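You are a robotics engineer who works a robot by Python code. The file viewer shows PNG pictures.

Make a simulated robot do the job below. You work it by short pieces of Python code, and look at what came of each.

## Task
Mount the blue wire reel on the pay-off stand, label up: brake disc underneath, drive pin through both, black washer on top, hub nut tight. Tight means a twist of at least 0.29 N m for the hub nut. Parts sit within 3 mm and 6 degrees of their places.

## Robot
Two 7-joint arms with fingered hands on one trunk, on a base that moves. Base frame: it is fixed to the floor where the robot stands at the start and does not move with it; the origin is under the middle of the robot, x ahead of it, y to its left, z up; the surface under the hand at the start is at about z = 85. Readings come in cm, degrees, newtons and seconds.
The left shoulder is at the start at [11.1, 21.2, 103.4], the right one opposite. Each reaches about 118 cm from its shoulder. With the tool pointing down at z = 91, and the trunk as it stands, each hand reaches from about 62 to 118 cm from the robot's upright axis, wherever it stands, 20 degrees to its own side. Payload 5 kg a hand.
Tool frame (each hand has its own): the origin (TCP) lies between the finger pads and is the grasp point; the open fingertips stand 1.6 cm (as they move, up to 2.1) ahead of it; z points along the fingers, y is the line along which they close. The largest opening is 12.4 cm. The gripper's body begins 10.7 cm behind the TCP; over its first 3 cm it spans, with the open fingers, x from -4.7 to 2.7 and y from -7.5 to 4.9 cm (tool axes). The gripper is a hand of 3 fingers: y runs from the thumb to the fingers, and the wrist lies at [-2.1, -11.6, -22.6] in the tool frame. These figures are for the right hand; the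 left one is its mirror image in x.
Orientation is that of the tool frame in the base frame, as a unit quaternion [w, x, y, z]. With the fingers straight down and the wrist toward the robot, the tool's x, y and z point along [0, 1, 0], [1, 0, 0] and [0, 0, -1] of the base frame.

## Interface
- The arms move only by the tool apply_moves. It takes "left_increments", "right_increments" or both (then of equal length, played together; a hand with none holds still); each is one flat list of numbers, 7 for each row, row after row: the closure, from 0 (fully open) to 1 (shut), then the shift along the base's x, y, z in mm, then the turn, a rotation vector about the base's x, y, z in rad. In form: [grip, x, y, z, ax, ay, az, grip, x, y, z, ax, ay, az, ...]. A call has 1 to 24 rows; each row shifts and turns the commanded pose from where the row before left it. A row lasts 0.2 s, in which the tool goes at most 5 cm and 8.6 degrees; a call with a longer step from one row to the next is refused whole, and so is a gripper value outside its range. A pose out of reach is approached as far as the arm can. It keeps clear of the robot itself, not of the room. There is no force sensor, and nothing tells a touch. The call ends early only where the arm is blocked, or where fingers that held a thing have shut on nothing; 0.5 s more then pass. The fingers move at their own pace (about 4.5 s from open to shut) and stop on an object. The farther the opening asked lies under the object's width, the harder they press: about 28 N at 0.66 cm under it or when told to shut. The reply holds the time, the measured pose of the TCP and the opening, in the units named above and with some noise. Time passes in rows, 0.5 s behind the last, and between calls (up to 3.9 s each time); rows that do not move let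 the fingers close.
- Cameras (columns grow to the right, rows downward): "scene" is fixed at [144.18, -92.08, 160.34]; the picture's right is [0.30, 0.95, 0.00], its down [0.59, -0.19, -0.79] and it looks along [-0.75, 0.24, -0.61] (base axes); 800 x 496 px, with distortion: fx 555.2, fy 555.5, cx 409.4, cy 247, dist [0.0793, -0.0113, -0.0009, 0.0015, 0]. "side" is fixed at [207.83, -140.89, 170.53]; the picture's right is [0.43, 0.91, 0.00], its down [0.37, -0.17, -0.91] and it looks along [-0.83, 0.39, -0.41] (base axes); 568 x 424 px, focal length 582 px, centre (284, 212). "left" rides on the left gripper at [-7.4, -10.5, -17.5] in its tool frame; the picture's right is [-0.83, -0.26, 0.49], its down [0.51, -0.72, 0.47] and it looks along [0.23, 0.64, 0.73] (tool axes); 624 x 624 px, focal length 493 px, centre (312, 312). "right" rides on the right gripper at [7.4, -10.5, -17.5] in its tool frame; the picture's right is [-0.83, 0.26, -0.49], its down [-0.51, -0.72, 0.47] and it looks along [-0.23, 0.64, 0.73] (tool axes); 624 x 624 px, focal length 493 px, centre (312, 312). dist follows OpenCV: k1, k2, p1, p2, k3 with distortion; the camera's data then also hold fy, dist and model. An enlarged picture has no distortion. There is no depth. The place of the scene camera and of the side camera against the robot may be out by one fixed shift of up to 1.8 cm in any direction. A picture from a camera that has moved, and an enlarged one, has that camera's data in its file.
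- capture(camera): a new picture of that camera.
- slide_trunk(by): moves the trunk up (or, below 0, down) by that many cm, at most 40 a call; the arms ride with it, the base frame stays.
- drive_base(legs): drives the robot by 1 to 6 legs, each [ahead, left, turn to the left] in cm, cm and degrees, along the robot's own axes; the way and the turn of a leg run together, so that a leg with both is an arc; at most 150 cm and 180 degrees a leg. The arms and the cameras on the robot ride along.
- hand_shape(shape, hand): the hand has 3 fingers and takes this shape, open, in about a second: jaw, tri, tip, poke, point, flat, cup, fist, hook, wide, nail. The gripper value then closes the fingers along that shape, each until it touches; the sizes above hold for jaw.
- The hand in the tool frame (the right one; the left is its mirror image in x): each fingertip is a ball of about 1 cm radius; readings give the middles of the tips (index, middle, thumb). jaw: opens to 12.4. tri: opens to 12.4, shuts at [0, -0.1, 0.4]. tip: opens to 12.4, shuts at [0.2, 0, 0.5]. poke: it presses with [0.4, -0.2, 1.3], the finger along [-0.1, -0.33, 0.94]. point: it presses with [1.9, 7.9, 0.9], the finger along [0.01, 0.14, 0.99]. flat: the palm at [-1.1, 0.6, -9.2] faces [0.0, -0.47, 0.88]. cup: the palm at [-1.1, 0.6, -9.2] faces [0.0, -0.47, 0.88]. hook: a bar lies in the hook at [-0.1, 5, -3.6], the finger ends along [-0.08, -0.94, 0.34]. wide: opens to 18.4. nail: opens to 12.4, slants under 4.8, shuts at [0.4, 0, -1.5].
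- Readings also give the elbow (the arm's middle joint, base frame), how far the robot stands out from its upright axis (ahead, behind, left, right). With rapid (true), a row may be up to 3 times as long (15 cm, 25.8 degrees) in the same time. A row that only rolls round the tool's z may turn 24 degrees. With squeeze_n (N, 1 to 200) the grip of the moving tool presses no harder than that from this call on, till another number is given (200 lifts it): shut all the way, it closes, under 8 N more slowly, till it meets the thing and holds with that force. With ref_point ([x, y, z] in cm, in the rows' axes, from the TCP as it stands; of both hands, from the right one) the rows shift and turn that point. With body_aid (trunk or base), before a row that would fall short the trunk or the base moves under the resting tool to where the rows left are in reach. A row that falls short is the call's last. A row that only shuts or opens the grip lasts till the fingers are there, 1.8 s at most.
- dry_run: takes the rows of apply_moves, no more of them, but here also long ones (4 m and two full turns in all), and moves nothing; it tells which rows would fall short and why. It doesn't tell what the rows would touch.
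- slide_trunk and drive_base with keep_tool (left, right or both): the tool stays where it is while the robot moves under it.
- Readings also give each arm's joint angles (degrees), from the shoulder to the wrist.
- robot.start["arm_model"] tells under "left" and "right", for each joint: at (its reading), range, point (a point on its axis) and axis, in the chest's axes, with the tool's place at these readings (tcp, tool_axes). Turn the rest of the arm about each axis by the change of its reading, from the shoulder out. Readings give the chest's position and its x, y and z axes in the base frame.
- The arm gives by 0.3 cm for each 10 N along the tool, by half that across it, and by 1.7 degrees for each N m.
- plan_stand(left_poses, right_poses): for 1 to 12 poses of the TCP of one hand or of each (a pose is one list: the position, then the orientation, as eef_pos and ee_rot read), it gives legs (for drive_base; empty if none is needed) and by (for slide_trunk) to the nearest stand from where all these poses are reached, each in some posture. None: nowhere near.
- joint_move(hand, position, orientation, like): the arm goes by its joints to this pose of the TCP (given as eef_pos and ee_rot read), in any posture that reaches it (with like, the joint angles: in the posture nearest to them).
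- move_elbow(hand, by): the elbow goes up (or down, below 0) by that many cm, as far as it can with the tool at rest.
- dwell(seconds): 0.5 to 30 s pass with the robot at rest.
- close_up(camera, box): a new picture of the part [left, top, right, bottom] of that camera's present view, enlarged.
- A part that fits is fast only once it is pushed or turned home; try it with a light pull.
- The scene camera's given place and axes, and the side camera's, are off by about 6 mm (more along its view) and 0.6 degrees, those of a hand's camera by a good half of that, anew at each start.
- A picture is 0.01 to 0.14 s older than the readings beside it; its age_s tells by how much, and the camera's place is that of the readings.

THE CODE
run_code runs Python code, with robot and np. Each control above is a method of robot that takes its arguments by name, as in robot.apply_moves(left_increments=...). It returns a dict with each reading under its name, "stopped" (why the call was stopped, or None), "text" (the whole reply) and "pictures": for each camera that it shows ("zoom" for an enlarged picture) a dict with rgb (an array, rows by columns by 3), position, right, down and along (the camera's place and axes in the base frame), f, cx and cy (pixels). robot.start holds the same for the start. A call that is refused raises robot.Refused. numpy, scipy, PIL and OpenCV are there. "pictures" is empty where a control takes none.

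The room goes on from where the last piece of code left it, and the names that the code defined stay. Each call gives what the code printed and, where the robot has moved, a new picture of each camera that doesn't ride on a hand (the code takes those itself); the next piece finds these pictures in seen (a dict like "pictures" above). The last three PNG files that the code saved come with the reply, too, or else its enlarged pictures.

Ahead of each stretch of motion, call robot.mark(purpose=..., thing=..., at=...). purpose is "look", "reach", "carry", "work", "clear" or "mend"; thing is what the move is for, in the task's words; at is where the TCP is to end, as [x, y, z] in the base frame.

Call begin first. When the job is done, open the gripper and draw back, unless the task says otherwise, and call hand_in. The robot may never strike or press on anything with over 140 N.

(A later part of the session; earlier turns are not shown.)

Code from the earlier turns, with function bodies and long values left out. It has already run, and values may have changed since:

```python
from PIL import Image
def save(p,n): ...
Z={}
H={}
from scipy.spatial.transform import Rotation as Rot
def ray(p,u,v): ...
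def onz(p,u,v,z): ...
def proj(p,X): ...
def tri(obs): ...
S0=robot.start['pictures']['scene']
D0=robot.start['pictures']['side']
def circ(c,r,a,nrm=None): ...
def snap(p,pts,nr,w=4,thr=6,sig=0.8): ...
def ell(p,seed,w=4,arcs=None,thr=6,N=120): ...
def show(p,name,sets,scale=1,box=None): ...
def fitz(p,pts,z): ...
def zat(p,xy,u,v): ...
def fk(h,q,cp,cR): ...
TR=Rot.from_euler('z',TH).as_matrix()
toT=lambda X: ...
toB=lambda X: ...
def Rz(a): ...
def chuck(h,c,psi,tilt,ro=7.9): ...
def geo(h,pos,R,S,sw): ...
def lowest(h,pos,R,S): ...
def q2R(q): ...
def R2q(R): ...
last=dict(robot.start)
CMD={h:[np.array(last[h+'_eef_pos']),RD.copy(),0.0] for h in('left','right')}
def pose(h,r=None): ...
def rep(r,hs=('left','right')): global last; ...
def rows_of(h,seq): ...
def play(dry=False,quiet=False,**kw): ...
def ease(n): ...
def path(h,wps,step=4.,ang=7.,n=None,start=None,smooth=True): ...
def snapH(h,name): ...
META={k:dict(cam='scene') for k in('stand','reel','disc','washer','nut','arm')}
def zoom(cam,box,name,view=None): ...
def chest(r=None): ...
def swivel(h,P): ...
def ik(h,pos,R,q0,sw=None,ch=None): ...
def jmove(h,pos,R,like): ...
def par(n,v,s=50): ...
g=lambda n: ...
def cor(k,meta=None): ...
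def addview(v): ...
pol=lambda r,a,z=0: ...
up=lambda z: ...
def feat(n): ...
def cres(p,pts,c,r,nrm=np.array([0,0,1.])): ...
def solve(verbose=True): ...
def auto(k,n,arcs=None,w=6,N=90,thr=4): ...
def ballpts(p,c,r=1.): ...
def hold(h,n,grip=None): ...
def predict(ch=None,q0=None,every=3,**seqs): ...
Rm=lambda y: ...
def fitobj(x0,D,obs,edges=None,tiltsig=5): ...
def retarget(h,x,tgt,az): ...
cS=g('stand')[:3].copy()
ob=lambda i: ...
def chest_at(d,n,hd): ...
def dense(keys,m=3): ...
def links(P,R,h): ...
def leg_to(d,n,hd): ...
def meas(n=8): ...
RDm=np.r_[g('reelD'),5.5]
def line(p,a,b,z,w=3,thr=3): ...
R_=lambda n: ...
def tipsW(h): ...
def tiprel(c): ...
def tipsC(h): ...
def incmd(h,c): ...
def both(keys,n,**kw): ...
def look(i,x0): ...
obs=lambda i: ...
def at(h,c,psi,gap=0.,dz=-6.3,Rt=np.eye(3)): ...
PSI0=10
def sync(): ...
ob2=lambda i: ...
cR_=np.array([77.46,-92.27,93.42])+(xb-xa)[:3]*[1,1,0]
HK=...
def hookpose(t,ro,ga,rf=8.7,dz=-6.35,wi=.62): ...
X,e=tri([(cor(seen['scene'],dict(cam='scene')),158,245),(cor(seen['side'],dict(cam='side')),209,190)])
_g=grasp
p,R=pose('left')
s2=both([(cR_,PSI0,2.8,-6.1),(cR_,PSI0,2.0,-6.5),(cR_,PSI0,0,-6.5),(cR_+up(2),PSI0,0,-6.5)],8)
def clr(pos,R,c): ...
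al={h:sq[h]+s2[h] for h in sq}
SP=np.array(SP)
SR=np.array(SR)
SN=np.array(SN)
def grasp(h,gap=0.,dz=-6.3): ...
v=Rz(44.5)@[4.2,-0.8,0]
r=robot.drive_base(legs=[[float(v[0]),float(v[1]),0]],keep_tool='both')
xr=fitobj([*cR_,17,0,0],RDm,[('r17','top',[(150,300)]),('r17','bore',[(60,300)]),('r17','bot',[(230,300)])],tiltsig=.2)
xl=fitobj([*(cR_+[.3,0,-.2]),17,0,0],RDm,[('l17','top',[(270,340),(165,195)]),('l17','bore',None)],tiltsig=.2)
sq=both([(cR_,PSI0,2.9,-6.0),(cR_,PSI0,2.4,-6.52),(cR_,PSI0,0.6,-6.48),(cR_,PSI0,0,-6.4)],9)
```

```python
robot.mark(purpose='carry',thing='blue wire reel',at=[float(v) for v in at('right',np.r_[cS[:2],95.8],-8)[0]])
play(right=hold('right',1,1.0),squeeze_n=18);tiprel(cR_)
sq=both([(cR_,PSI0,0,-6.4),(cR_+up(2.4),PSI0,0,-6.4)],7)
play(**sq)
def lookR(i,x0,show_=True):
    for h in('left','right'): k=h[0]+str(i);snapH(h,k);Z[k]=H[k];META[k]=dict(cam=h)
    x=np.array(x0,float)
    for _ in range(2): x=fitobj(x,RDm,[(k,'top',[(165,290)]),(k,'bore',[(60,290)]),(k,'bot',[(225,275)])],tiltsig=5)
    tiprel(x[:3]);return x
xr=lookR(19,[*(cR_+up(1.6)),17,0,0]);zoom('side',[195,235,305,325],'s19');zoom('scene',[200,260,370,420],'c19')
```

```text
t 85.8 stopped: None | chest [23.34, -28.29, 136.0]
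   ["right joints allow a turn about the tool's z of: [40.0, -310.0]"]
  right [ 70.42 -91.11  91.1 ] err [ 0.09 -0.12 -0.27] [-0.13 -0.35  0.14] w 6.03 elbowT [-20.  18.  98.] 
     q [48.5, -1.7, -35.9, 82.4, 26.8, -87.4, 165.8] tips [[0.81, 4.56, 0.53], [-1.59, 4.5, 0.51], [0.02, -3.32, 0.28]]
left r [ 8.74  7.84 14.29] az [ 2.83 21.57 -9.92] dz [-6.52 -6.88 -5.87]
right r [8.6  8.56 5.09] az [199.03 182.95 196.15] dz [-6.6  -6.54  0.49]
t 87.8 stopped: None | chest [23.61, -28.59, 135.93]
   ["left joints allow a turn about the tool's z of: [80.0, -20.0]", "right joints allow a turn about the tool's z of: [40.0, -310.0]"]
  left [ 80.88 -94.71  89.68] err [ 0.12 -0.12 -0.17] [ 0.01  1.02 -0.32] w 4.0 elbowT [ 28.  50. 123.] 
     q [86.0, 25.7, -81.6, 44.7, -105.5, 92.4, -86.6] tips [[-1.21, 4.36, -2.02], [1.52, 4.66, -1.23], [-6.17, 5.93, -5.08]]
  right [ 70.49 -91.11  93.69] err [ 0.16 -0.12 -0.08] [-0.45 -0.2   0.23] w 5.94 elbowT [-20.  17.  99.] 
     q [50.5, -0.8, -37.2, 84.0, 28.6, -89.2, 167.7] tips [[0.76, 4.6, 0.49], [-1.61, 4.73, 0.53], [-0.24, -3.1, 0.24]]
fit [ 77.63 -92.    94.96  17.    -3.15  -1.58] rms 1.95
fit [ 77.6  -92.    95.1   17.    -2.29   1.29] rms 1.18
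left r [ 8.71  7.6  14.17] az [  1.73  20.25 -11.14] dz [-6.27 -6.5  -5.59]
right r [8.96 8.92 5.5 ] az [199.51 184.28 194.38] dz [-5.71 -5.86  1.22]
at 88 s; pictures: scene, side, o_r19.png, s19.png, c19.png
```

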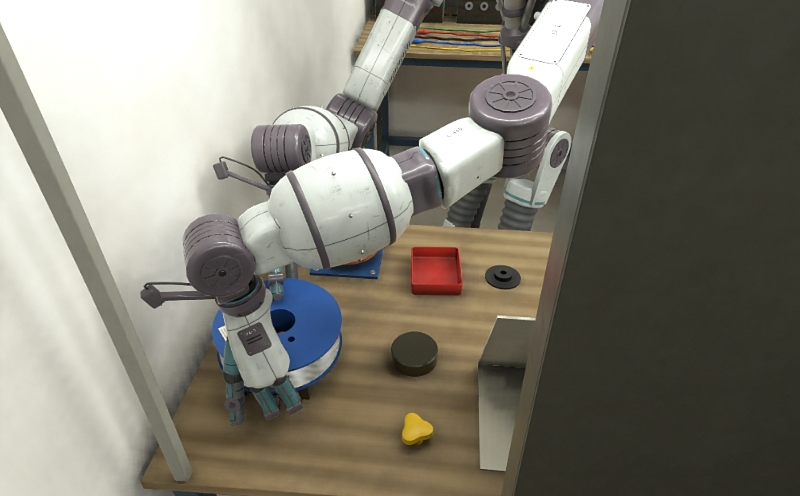

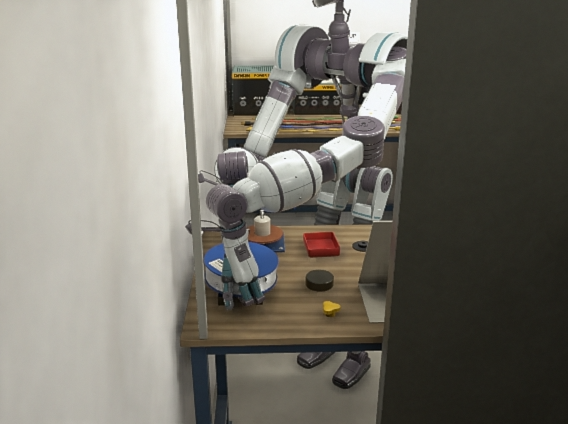

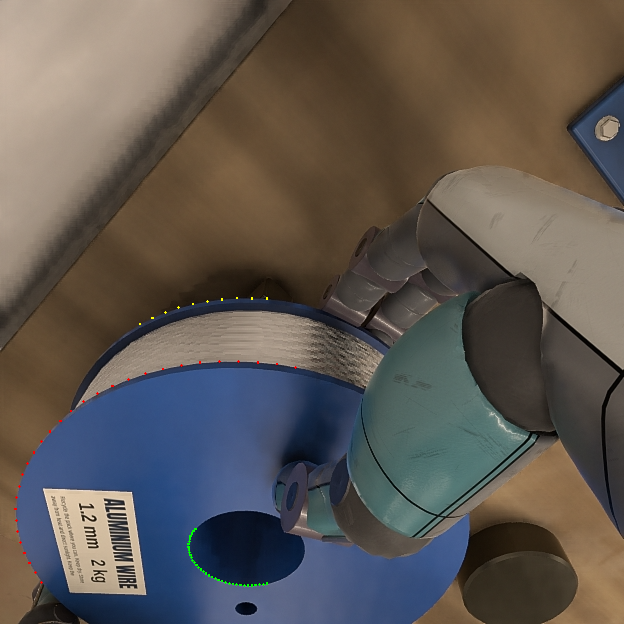

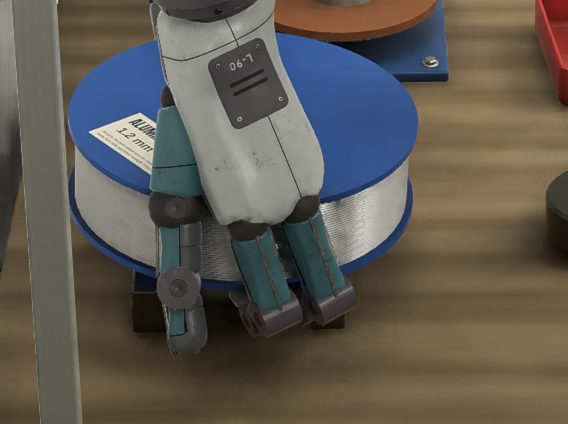

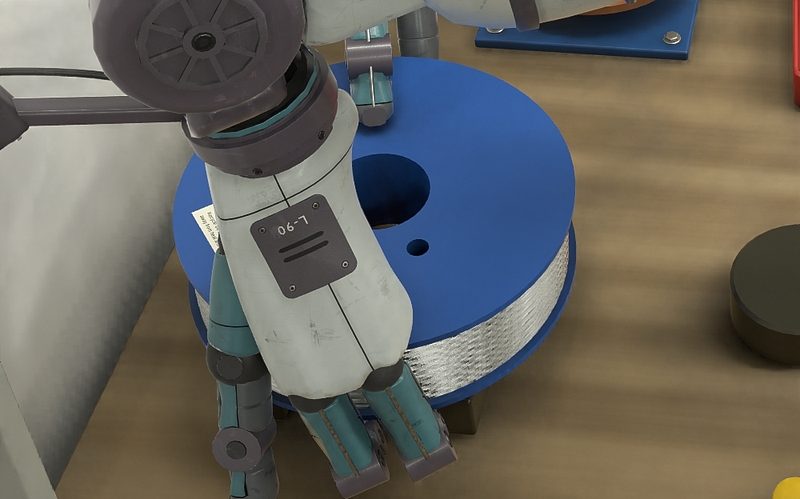

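```python
def fit3(x0,obs):
    x=np.array(x0,float)
    x=fitobj(x,RDm,[o for o in obs if o[0][0] in 'cs'],tiltsig=5);x=fitobj(x,RDm,[o for o in obs if o[0][0] in 'cs'],tiltsig=5)
    ro=[o for o in obs if o[0][0]=='r']
    if ro: print('hand cam:',end=' ');fitobj(x,RDm,ro,tiltsig=5)
    return x
o19=[('c19','top',[(285,10)]),('c19','bore',[(280,80)]),('c19','hole',None),('c19','bot',[(0,55)]),('s19','top',[(175,225),(305,10)]),('s19','bot',[(10,40),(140,175)]),('r19','top',[(165,215)]),('r19','bore',[(20,290)]),('r19','hole',None),('r19','bot',[(225,275)])]
x=fit3([77.3,-92.0,95.4,17,-1.5,1.5],o19);tiprel(x[:3])
print(last['robot x, y, heading'],toT([*last['robot x, y, heading'][:2],0]))
cU=cR_+up(10.6)+TR@[-6,2.5,0]
sq=both([(cR_+up(2.4),PSI0,0,-6.4),(cU,PSI0+2,0,-6.4)],12);predict(**sq);play(dry=True,**sq)
for k in('o_c19','o_s19','o_r19'): Image.open(k+'.png').save(k+'b.png')
```

```text
fit [ 77.6  -91.96  95.37  17.6   -2.65   3.12] rms 0.17
fit [ 77.6  -91.96  95.37  17.6   -2.66   3.12] rms 0.17
hand cam: fit [ 77.61 -91.97  95.18  17.46  -2.62   3.1 ] rms 0.71
left r [ 8.73  7.6  14.2 ] az [  1.47  19.93 -11.28] dz [-6.54 -6.77 -5.86]
right r [8.96 8.9  5.49] az [199.78 184.54 194.82] dz [-5.98 -6.13  0.95]
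[23.12, -27.82, -66.6] [-31.5   54.13   0.  ]
0  l e0.0 q[86, 27, -82, 47, -106, 93, -84] sw84 el[29, 51, 123] wall4 tab10 sign17 r e0.0 q[50, -1, -37, 85, 28, -90, 168] sw22 el[-20, 17, 99] wall4 tab9 sign37 arms 12
3  l e0.0 q[87, 30, -83, 54, -104, 94, -80] sw85 el[30, 53, 124] wall5 tab12 sign17 r e0.0 q[49, -1, -36, 89, 28, -94, 168] sw21 el[-20, 17, 99] wall5 tab11 sign38 arms 13
6  l e0.0 q[89, 33, -84, 62, -102, 96, -75] sw86 el[31, 55, 126] wall6 tab14 sign17 r e0.0 q[49, 0, -35, 94, 29, -98, 169] sw20 el[-21, 17, 99] wall5 tab14 sign39 arms 15
9  l e0.0 q[90, 36, -84, 68, -100, 98, -71] sw86 el[32, 57, 127] wall7 tab17 sign17 r e0.0 q[48, 0, -34, 98, 29, -102, 169] sw19 el[-21, 17, 98] wall6 tab16 sign41 arms 16
11  l e0.0 q[91, 36, -84, 70, -100, 99, -70] sw86 el[32, 58, 127] wall7 tab18 sign18 r e0.0 q[48, 0, -33, 99, 29, -103, 170] sw19 el[-21, 17, 98] wall6 tab17 sign41 arms 16
every row is in reach
left fingertips at the last pose, as now bent (base frame): [[81.1, -90.1, 97.4], [80.4, -87.3, 97.2], [84.9, -94.7, 98.2]]
right fingertips at the last pose, as now bent (base frame): [[63.9, -87.0, 97.6], [64.3, -84.7, 97.5], [67.5, -86.7, 104.5]]
at 88 s; pictures: scene, side, o_c19b.png, o_s19b.png, o_r19b.png
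```

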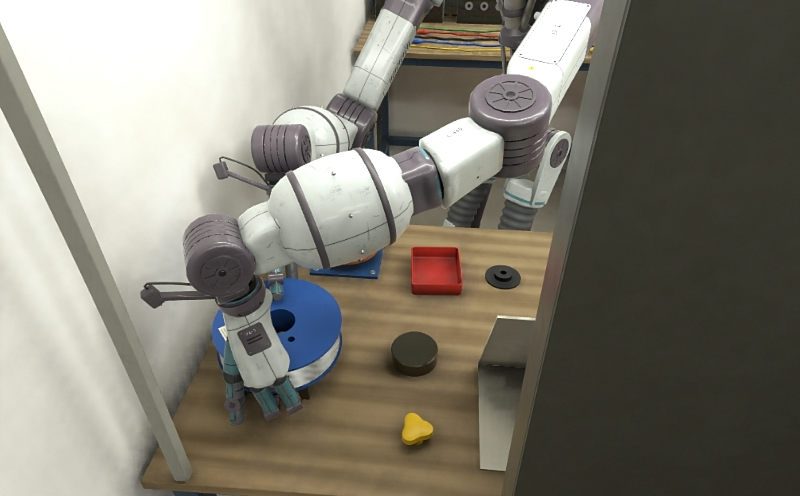

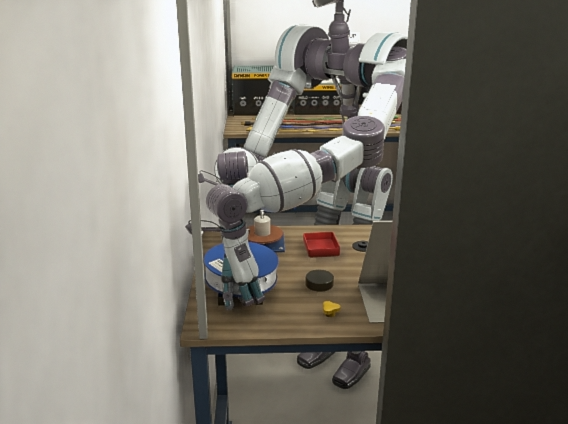

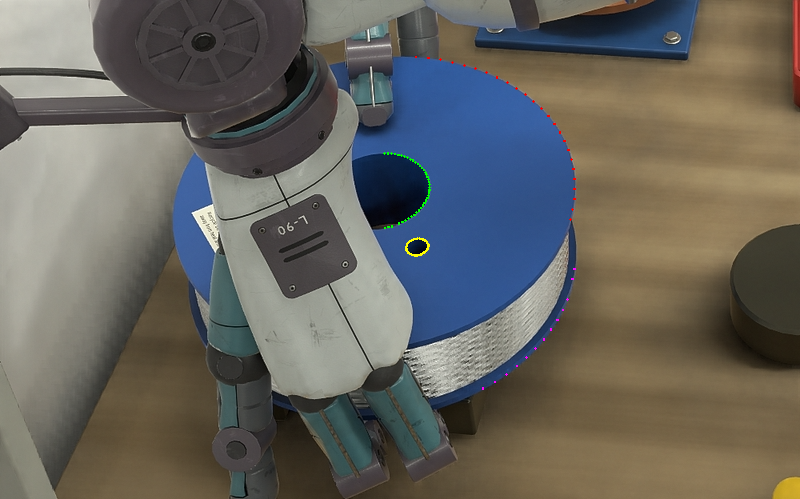

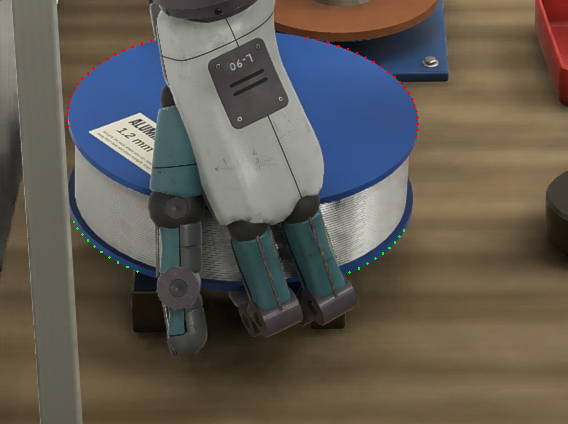

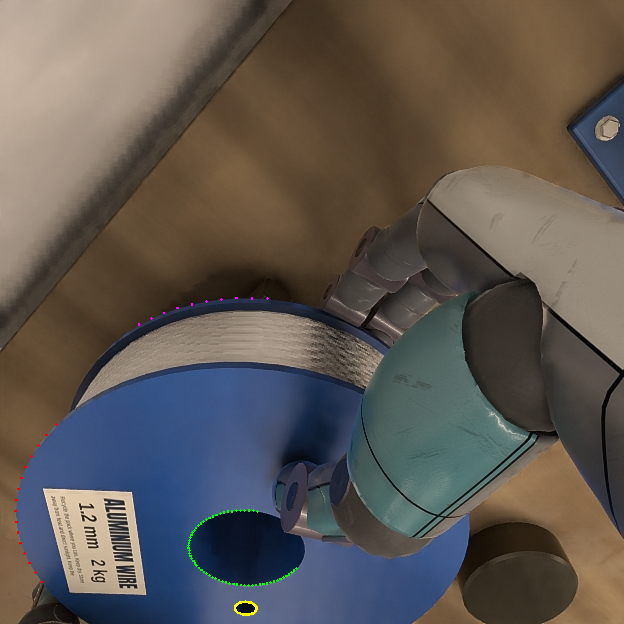

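```python
cU=cR_+up(12.6)+TR@[-5,2.5,0];TL=(2.2,-2.8)
sq=both([(cR_+up(2.4),PSI0,0,-6.4,(0,0)),(cU,PSI0+1,0,-6.4,TL)],13)
if play(dry=True,**sq): play(**sq)
zoom('side',[195,200,305,290],'s20');zoom('scene',[200,195,370,355],'c20');snapH('right','r20');Z['r20']=H['r20'];META['r20']=dict(cam='right')
ren=lambda o,i:[(k[0]+str(i),n,a) for k,n,a in o]
x=fit3([*(cU+[.35,.13,-.45]),18.6,-.3,.3],ren(o19,20));tiprel(x[:3])
```

```text
every row is in reach
left fingertips at the last pose, as now bent (base frame): [[82.2, -90.4, 99.7], [81.6, -87.6, 99.5], [86.0, -95.1, 100.5]]
right fingertips at the last pose, as now bent (base frame): [[65.2, -87.0, 99.2], [65.6, -84.7, 99.2], [68.4, -87.0, 106.2]]
t 90.8 stopped: None | chest [23.61, -28.61, 135.88]
   ["left joints allow a turn about the tool's z of: [90.0, -50.0]", "right joints allow a turn about the tool's z of: [30.0, -320.0]"]
  left [ 77.56 -90.15  99.79] err [ 0.13 -0.08 -0.35] [ 0.05  1.31 -0.43] w 3.98 elbowT [ 31.  56. 127.] 
     q [90.6, 34.6, -81.0, 66.7, -103.5, 103.4, -73.5] tips [[-1.16, 4.12, -2.02], [1.52, 4.66, -1.23], [-6.17, 5.93, -5.08]]
  right [ 66.85 -86.88 103.41] err [ 0.09 -0.09 -0.27] [-0.29 -0.45  0.15] w 5.96 elbowT [-21.  17.  99.] 
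     q [49.8, 0.2, -33.3, 98.6, 32.7, -100.8, 172.1] tips [[0.76, 4.6, 0.49], [-1.65, 4.61, 0.57], [0.01, -3.1, 0.28]]
fit [ 73.88 -87.81 105.49  18.38   1.02  -0.34] rms 0.18
fit [ 73.88 -87.81 105.49  18.38   1.02  -0.34] rms 0.18
hand cam: fit [ 74.   -87.9  105.26  18.31   1.09  -0.36] rms 0.57
left r [ 8.78  8.   14.31] az [ 5.07 23.76 -8.39] dz [-6.22 -6.49 -5.69]
right r [8.65 8.63 5.53] az [198.13 182.09 197.46] dz [-6.48 -6.42  0.6 ]
at 91 s; pictures: scene, side, o_c20.png, o_s20.png, o_r20.png
```

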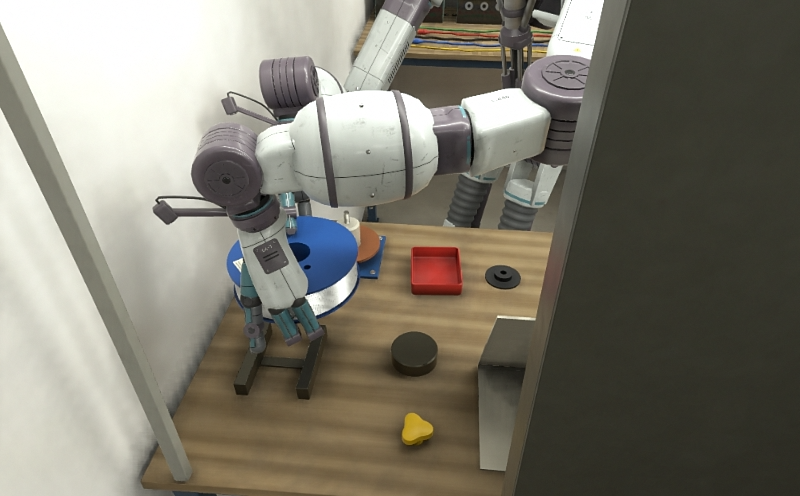

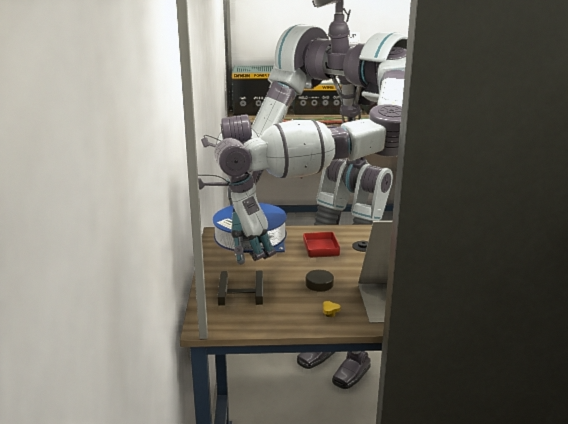

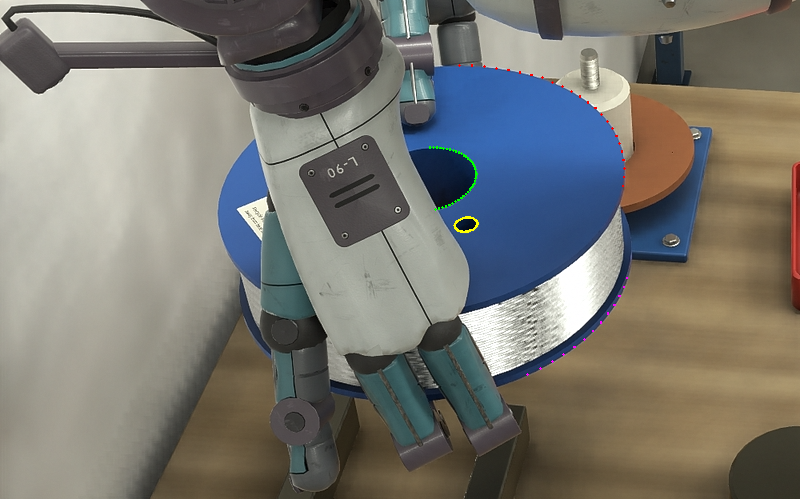

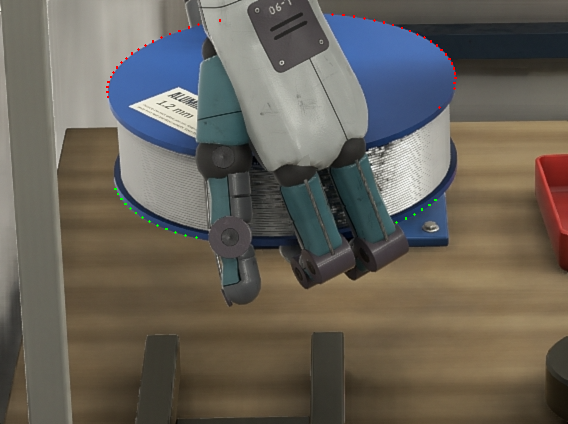

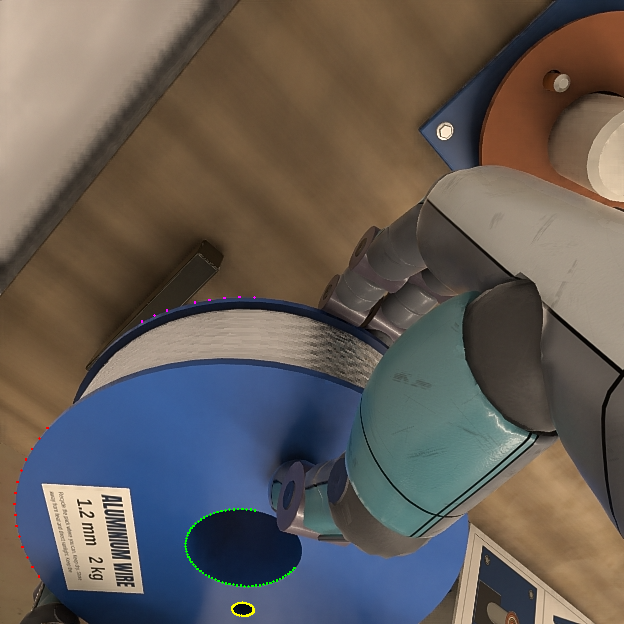

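```python
rx,ry,rh=last['robot x, y, heading'];TURN=-27.
v=np.r_[x[:2]-[rx,ry],0];tgt=toT(np.r_[cS[:2],0]-Rz(TURN)@v);L=leg_to(tgt[0],tgt[1],rh+22.6+TURN);print(tgt,L)
before=dict(last);xb=x.copy()
r=robot.drive_base(legs=[L])
def base_tf(a,b):
    M=Rz(b['robot x, y, heading'][2]-a['robot x, y, heading'][2])
    A=np.mean([a[h+'_eef_pos'] for h in('left','right')],0);B=np.mean([b[h+'_eef_pos'] for h in('left','right')],0)
    return M,(B-M@A)*[1,1,0],b['robot x, y, heading'][2]-a['robot x, y, heading'][2]
M,t,dh=base_tf(before,r)
for h in CMD: CMD[h][0]=M@CMD[h][0]+t;CMD[h][1]=M@CMD[h][1]
rep(r);x0=np.r_[M@xb[:3]+t,xb[3]+dh,(M@[xb[4],xb[5],0])[:2]];print(x0)
def shots(i,c):
    u,v=proj(cor(S0,dict(cam='scene')),c-up(3))[0];zoom('scene',[u-70,v-55,u+70,v+60],f'c{i}')
    u,v=proj(cor(D0,dict(cam='side')),c-up(3))[0];zoom('side',[u-48,v-30,u+48,v+42],f's{i}')
    for h in('left','right'): k=h[0]+str(i);snapH(h,k);Z[k]=H[k];META[k]=dict(cam=h)
shots(21,x0[:3])
o21=[('c21','top',[(300,90)]),('c21','bore',[(300,100)]),('c21','hole',None),('c21','bot',[(0,85)]),('s21','top',[(305,80)]),('s21','bot',[(10,80)]),('r21','top',[(165,215)]),('r21','bore',[(20,290)]),('r21','hole',None),('r21','bot',[(225,275)])]
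x=fit3(x0,o21);tiprel(x[:3]);print(cS)
```

```text
[-32.56  85.51   0.  ] [-27.28272313752332, 16.11230824022685, -27.0]
t 93.1 stopped: None | chest [34.07, -0.1, 136.05]
  left [ 54.7  -79.32  99.62] err [ 0.03 -0.07 -0.52] [0.77 1.06 0.32] w 4.01 elbowT [ 24.  59. 127.] 
     q [90.6, 34.5, -81.0, 66.6, -103.4, 103.5, -73.1] tips [[-1.1, 4.25, -2.04], [1.52, 4.66, -1.23], [-6.17, 5.93, -5.08]]
  right [ 46.73 -71.68 103.41] err [ 0.09 -0.18 -0.27] [-0.48 -0.36  0.38] w 5.96 elbowT [-39.  47.  99.] 
     q [49.8, 0.2, -33.3, 98.6, 32.7, -100.8, 172.1] tips [[0.76, 4.6, 0.49], [-1.65, 4.61, 0.57], [0.01, -3.1, 0.28]]
[ 52.53 -75.63 105.49  -8.52   0.76  -0.76]
fit [ 52.64 -75.56 105.33  -8.08   1.06  -0.93] rms 0.11
fit [ 52.64 -75.56 105.34  -8.07   1.06  -0.93] rms 0.11
hand cam: fit [ 52.67 -75.56 105.17  -8.23   0.98  -1.12] rms 0.63
left r [ 8.73  7.83 14.23] az [-21.47  -3.31 -35.36] dz [-6.26 -6.5  -5.71]
right r [8.63 8.58 5.52] az [172.23 156.13 172.03] dz [-6.33 -6.26  0.76]
[ 52.19 -74.94  88.  ]
at 93 s; pictures: scene, side, o_c21.png, o_s21.png, o_r21.png
```

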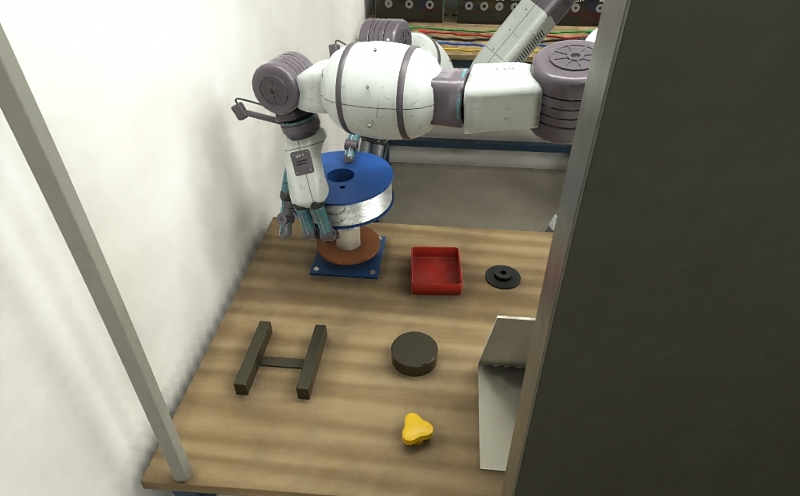

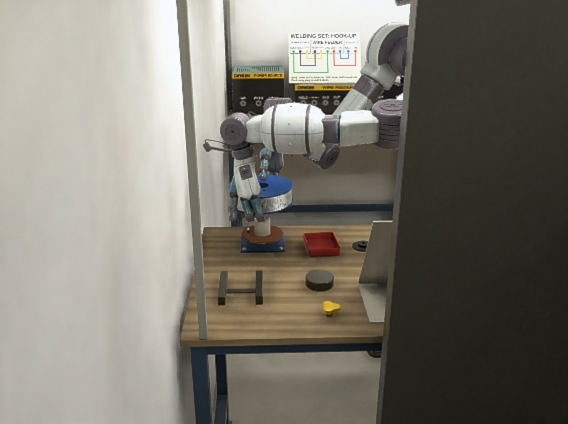

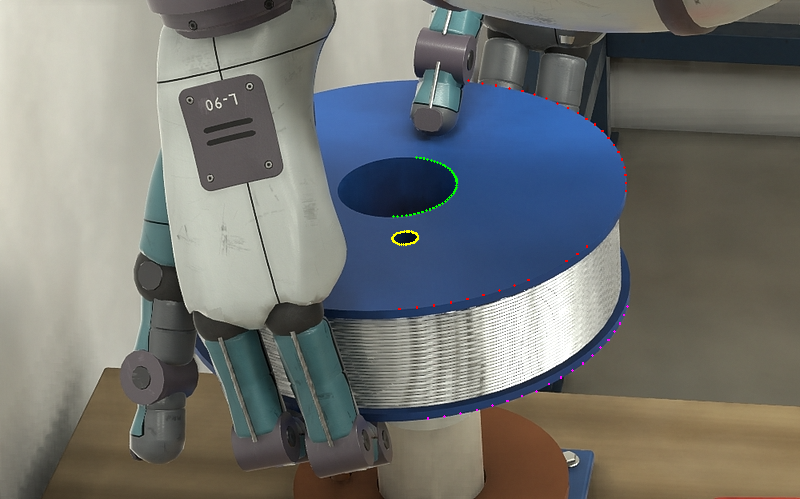

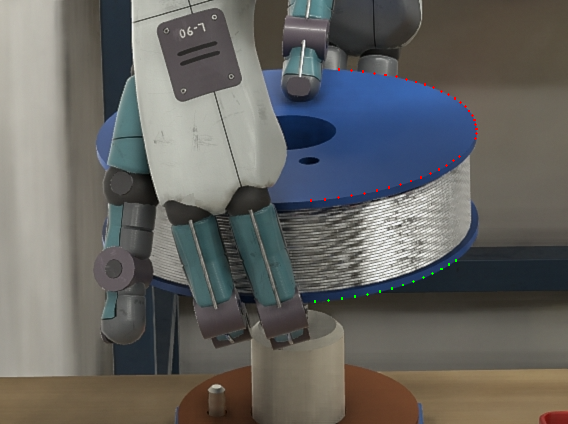

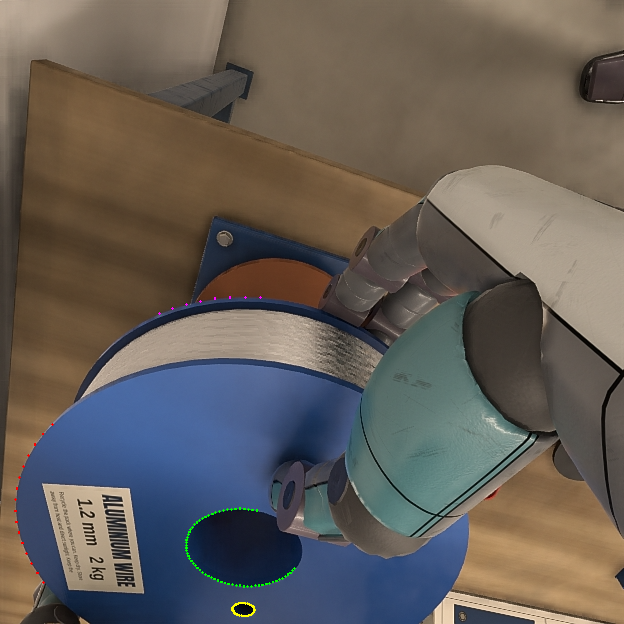

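```python
def rigid(x,wps,n,hs=('left','right'),gain=1.):
    """wps: list of (centre, dyaw); tilt is taken out over the first leg"""
    K=np.array([[*x[:3],0,0]]+[[*c,dy,gain] for c,dy in wps],float)
    T=np.r_[0,np.cumsum([max(np.linalg.norm(b[:3]-a[:3])+abs(b[3]-a[3])*.17,1e-3) for a,b in zip(K,K[1:])])]
    out={h:[] for h in hs}
    for t in ease(n)*T[-1]:
        v=np.array([np.interp(t,T,K[:,j]) for j in range(5)]);dR=Rz(v[3])@Rot.from_rotvec(-v[4]*np.radians([x[4],x[5],0])).as_matrix()
        for h in hs: out[h].append((v[:3]+dR@(CMD[h][0]-x[:3]),dR@CMD[h][1],CMD[h][2]))
    return out
cS=np.array([52.18,-74.94,88.])
sq=rigid(x,[([*cS[:2],101.5],0),([*cS[:2],99.95],0)],9,gain=.85)
if play(dry=True,**sq): play(**sq)
shots(22,np.r_[cS[:2],99.95])
o21[1]=('c21','bore',None)
x=fit3([*cS[:2],99.95,-8,0,0],ren(o21,22));tiprel(x[:3]);print(cS)
```

```text
every row is in reach
left fingertips at the last pose, as now bent (base frame): [[58.4, -80.7, 93.9], [59.2, -78.1, 93.6], [59.7, -86.8, 94.6]]
right fingertips at the last pose, as now bent (base frame): [[44.7, -70.3, 93.8], [46.2, -68.4, 93.8], [47.5, -71.7, 100.8]]
t 95.4 stopped: None | chest [34.13, 0.18, 135.85]
   ["left joints allow a turn about the tool's z of: [90.0, -50.0]", "right joints allow a turn about the tool's z of: [40.0, -320.0]"]
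  left [ 54.2  -78.42  94.01] err [ 0.06  0.3  -0.78] [0.95 1.75 0.1 ] w 4.01 elbowT [ 24.  60. 125.] 
     q [86.8, 34.4, -81.5, 66.4, -104.4, 98.6, -73.1] tips [[-1.26, 4.21, -2.03], [1.52, 4.66, -1.23], [-6.17, 5.93, -5.08]]
  right [ 46.3  -70.79  97.95] err [ 0.15  0.12 -0.37] [-0.77 -0.49  0.69] w 5.9 elbowT [-42.  49.  97.] 
     q [45.8, 2.1, -34.9, 98.2, 30.7, -95.4, 169.8] tips [[0.76, 4.6, 0.49], [-1.65, 4.61, 0.57], [0.01, -2.94, 0.32]]
fit [ 52.21 -74.8   99.78  -7.92   0.36   0.96] rms 0.11
fit [ 52.21 -74.8   99.77  -7.92   0.36   0.96] rms 0.1
hand cam: fit [ 52.25 -74.71  99.68  -8.01   0.44   0.87] rms 0.59
left r [ 8.62  7.69 14.07] az [-22.36  -2.81 -35.42] dz [-6.41 -6.68 -5.79]
right r [8.69 8.65 5.63] az [172.2  156.23 170.04] dz [-6.22 -6.21  0.71]
[ 52.18 -74.94  88.  ]
at 95 s; pictures: scene, side, o_c22.png, o_s22.png, o_r22.png
```

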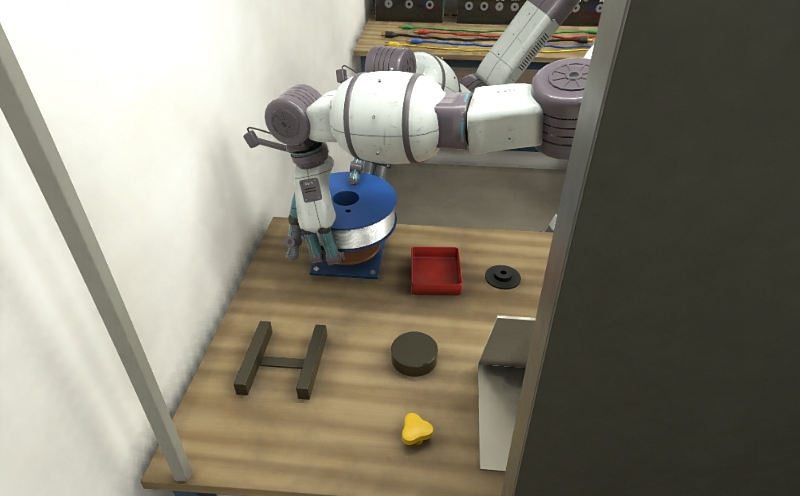

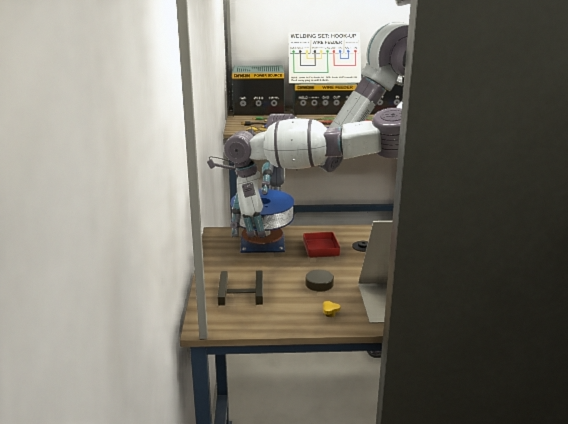

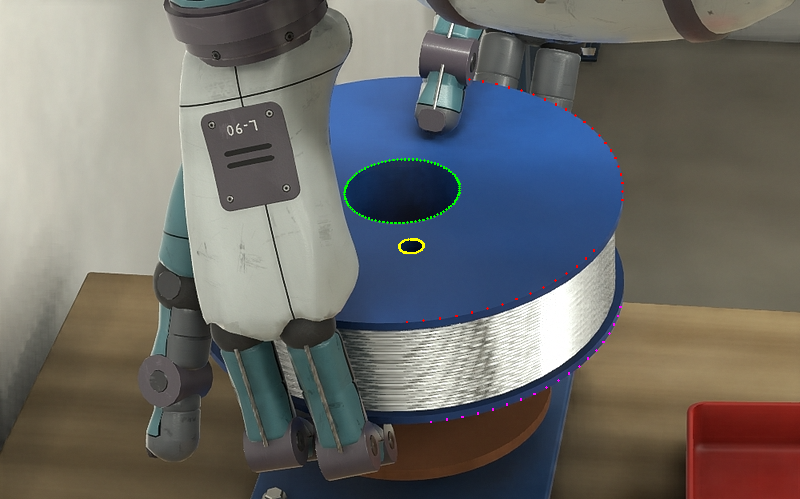

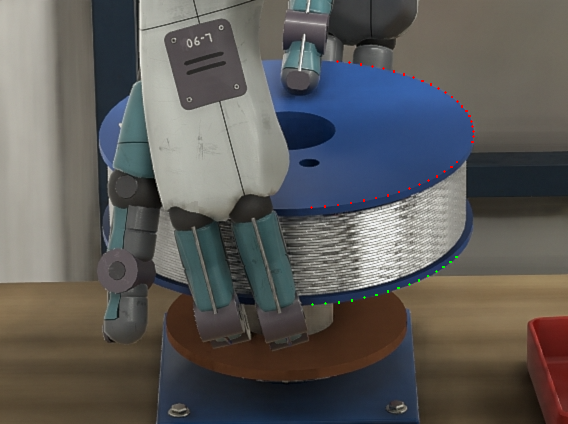

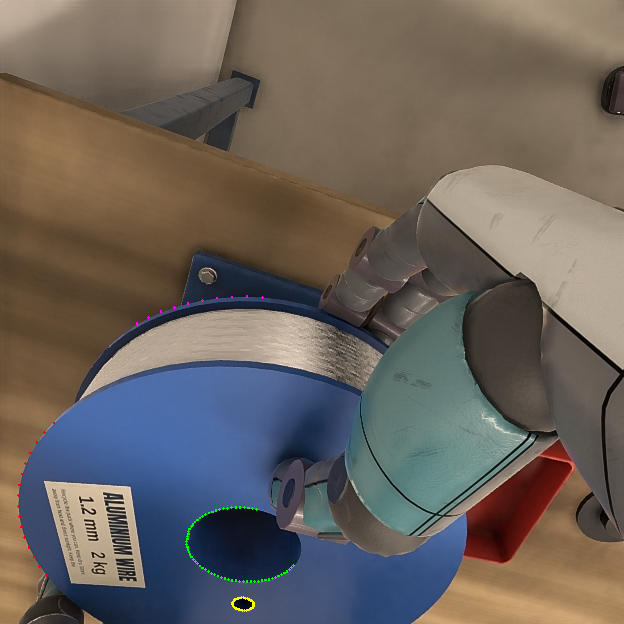

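```python
sq=rigid(x,[([*cS[:2],99.4],0),([*cS[:2],96.2],0)],11,gain=.8)
play(**sq)
shots(23,np.r_[cS[:2],96.1])
x=fit3([*cS[:2],96.1,-8,0,0],ren(o21,23));tiprel(x[:3])
```

```text
t 98.2 stopped: None | chest [34.11, 0.17, 135.85]
   ["left joints allow a turn about the tool's z of: [90.0, -50.0]", "right joints allow a turn about the tool's z of: [40.0, -330.0]"]
  left [ 54.2  -78.73  90.38] err [ 0.03  0.15 -0.88] [1.36 1.82 0.22] w 4.01 elbowT [ 23.  59. 123.] 
     q [85.1, 33.0, -82.3, 63.8, -105.6, 96.2, -73.6] tips [[-1.26, 4.21, -2.03], [1.48, 4.72, -1.12], [-6.17, 5.93, -5.08]]
  right [ 46.31 -70.96  94.34] err [ 0.17  0.09 -0.3 ] [-1.   -0.28  0.4 ] w 5.88 elbowT [-43.  50.  96.] 
     q [43.3, 2.4, -35.1, 96.4, 29.4, -91.1, 168.2] tips [[0.9, 4.52, 0.58], [-1.65, 4.61, 0.57], [0.01, -2.94, 0.32]]
fit [ 52.21 -74.95  96.24  -8.11  -0.22   0.66] rms 0.11
fit [ 52.22 -74.95  96.24  -8.11  -0.22   0.66] rms 0.1
hand cam: fit [ 52.14 -74.91  96.02  -8.24  -0.17   0.61] rms 0.69
left r [ 8.74  7.77 14.21] az [-23.04  -3.89 -35.71] dz [-6.46 -6.85 -5.84]
right r [8.53 8.57 5.64] az [173.39 156.22 170.24] dz [-6.28 -6.31  0.65]
at 98 s; pictures: scene, side, o_c23.png, o_s23.png, o_r23.png
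```

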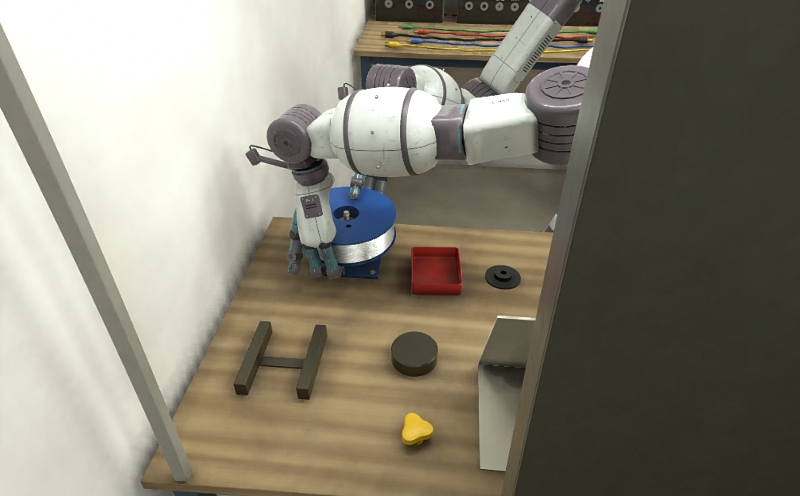

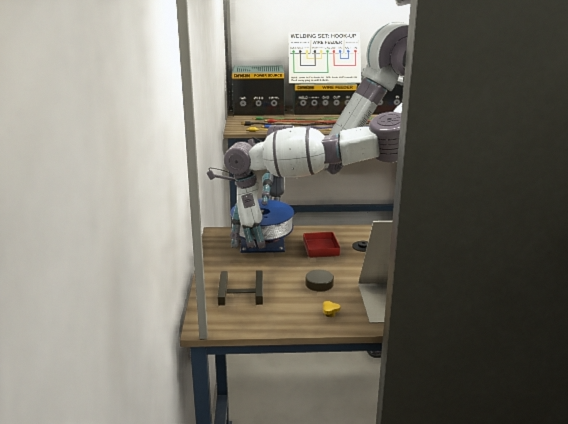

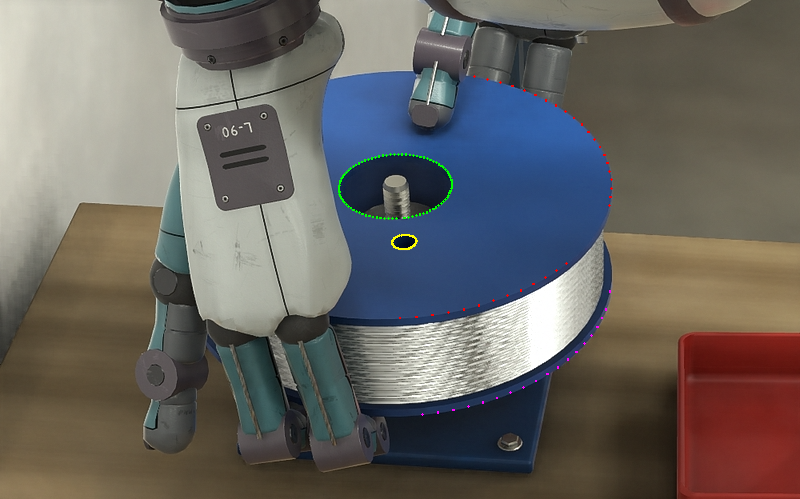

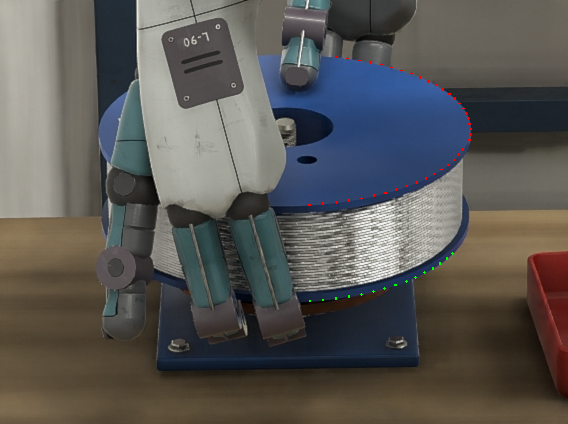

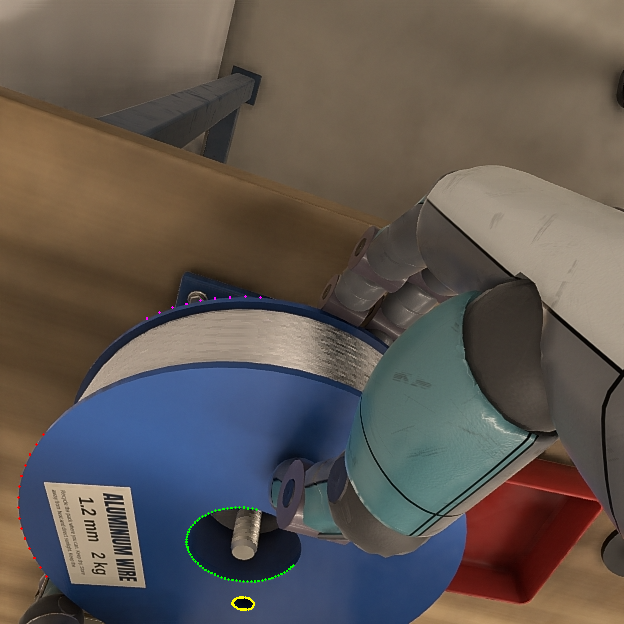

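```python
for a in(-20,-30,-40,-50):
    print(a,end=' ');sq=rigid(x,[([*cS[:2],96.2],a)],12,gain=.5);play(dry=True,**sq)
sq=rigid(x,[([*cS[:2],96.2],-30),([*cS[:2],96.2],46),([*cS[:2],96.2],-30)],24,gain=.5);play(dry=True,**sq);predict(every=2,**sq)
```

```text
-20 every row is in reach
left fingertips at the last pose, as now bent (base frame): [[55.9, -82.7, 90.5], [57.6, -80.4, 90.2], [55.1, -88.7, 91.2]]
right fingertips at the last pose, as now bent (base frame): [[46.6, -68.2, 90.1], [48.7, -66.9, 90.1], [48.7, -70.3, 97.0]]
-30 every row is in reach
left fingertips at the last pose, as now bent (base frame): [[54.4, -83.2, 90.5], [56.5, -81.3, 90.2], [52.6, -89.0, 91.2]]
right fingertips at the last pose, as now bent (base frame): [[47.8, -67.3, 90.1], [50.1, -66.4, 90.1], [49.5, -69.8, 97.0]]
-40 right hand would fall short: row 9, 10, 11 (row 9: joint 2, 7 at its end (1 is at the shoulder); short by 0.6 cm and 4.0 degrees; another posture of the arm reaches the last pose; with body_aid the robot looks for a place from which the rows are in reach)
left fingertips at the last pose, as now bent (base frame): [[52.9, -83.4, 90.5], [55.3, -81.9, 90.2], [50.1, -88.8, 91.2]]
right fingertips at the last pose, as now bent (base frame): [[49.2, -66.6, 90.1], [51.6, -66.1, 90.1], [50.4, -69.3, 97.0]]
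-50 right hand would fall short: row 7, 8, 9, 10, 11 (row 7: joint 2, 7 at its end (1 is at the shoulder); short by 0.4 cm and 3.0 degrees; another posture of the arm reaches the last pose; with body_aid the robot looks for a place from which the rows are in reach)
left fingertips at the last pose, as now bent (base frame): [[51.4, -83.4, 90.5], [54.0, -82.3, 90.2], [47.7, -88.2, 91.2]]
right fingertips at the last pose, as now bent (base frame): [[50.6, -66.2, 90.1], [53.1, -66.1, 90.1], [51.4, -69.1, 97.0]]
right hand would fall short: row 24 (row 24: joint 2, 7 at its end (1 is at the shoulder); short by 0.4 cm and 3.0 degrees; another posture of the arm reaches the last pose; with body_aid the robot looks for a place from which the rows are in reach)
left fingertips at the last pose, as now bent (base frame): [[54.4, -83.2, 90.4], [56.5, -81.3, 90.1], [52.6, -89.0, 91.2]]
right fingertips at the last pose, as now bent (base frame): [[47.8, -67.3, 90.1], [50.1, -66.3, 90.1], [49.5, -69.7, 97.0]]
0  l e0.0 q[87, 33, -84, 65, -107, 96, -75] sw85 el[23, 59, 124] wall6 tab11 sign28 r e0.0 q[42, 0, -33, 97, 25, -94, 170] sw16 el[-41, 52, 95] wall19 tab9 sign48 arms 15
2  l e0.0 q[88, 31, -86, 65, -109, 94, -88] sw87 el[23, 58, 124] wall6 tab11 sign28 r e0.0 q[33, -14, -25, 100, 3, -96, 172] sw-3 el[-33, 62, 93] wall24 tab9 sign44 arms 11
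4  l e0.0 q[88, 31, -87, 65, -110, 92, -95] sw88 el[22, 57, 125] wall6 tab11 sign29 r e0.1 q[28, -23, -22, 100, -11, -94, 172] sw-16 el[-28, 68, 94] wall27 tab9 sign42 arms 9
6  l e0.0 q[88, 32, -88, 65, -107, 94, -81] sw88 el[23, 58, 125] wall6 tab11 sign28 r e0.0 q[32, -18, -19, 99, 3, -98, 158] sw-10 el[-31, 63, 94] wall22 tab9 sign46 arms 13
8  l e0.0 q[87, 34, -86, 66, -104, 96, -66] sw87 el[24, 59, 124] wall7 tab11 sign27 r e0.0 q[38, -13, -16, 94, 16, -100, 144] sw-5 el[-33, 58, 95] wall16 tab9 sign49 arms 17
10  l e0.0 q[86, 36, -83, 67, -101, 97, -50] sw86 el[25, 61, 124] wall9 tab11 sign26 r e0.0 q[44, -10, -14, 85, 25, -103, 129] sw-1 el[-33, 53, 97] wall10 tab9 sign52 arms 17
12  l e0.0 q[83, 38, -80, 71, -98, 98, -34] sw83 el[26, 63, 123] wall12 tab11 sign25 r e0.0 q[52, -9, -14, 72, 32, -105, 114] sw3 el[-33, 47, 101] wall6 tab9 sign53 arms 17
14  l e0.0 q[84, 38, -80, 70, -99, 98, -36] sw83 el[26, 62, 123] wall11 tab11 sign25 r e0.0 q[51, -10, -13, 74, 29, -105, 115] sw0 el[-33, 48, 101] wall6 tab9 sign53 arms 17
16  l e0.0 q[85, 36, -83, 67, -102, 98, -52] sw85 el[25, 60, 123] wall8 tab11 sign26 r e0.0 q[43, -13, -12, 86, 21, -104, 129] sw-5 el[-32, 54, 97] wall11 tab9 sign52 arms 17
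18  l e0.0 q[87, 34, -85, 65, -105, 96, -68] sw86 el[24, 59, 124] wall7 tab11 sign27 r e0.0 q[36, -18, -12, 95, 9, -101, 141] sw-12 el[-30, 61, 95] wall16 tab9 sign49 arms 17
20  l e0.0 q[88, 32, -87, 65, -107, 94, -83] sw88 el[23, 58, 125] wall6 tab11 sign28 r e0.0 q[30, -23, -15, 99, -3, -97, 155] sw-17 el[-28, 66, 95] wall22 tab9 sign46 arms 12
22  l e0.0 q[89, 31, -89, 66, -109, 91, -95] sw89 el[22, 57, 125] wall6 tab11 sign29 r e0.4 q[28, -23, -22, 100, -11, -94, 172] sw-16 el[-28, 68, 94] wall28 tab9 sign42 arms 9
23  l e0.0 q[90, 31, -91, 66, -109, 90, -97] sw90 el[22, 57, 126] wall7 tab11 sign29 r e2.0 q[27, -23, -22, 101, -12, -93, 172] sw-16 el[-28, 69, 94] wall28 tab9 sign42 arms 10
at 98 s; pictures: scene, side
```

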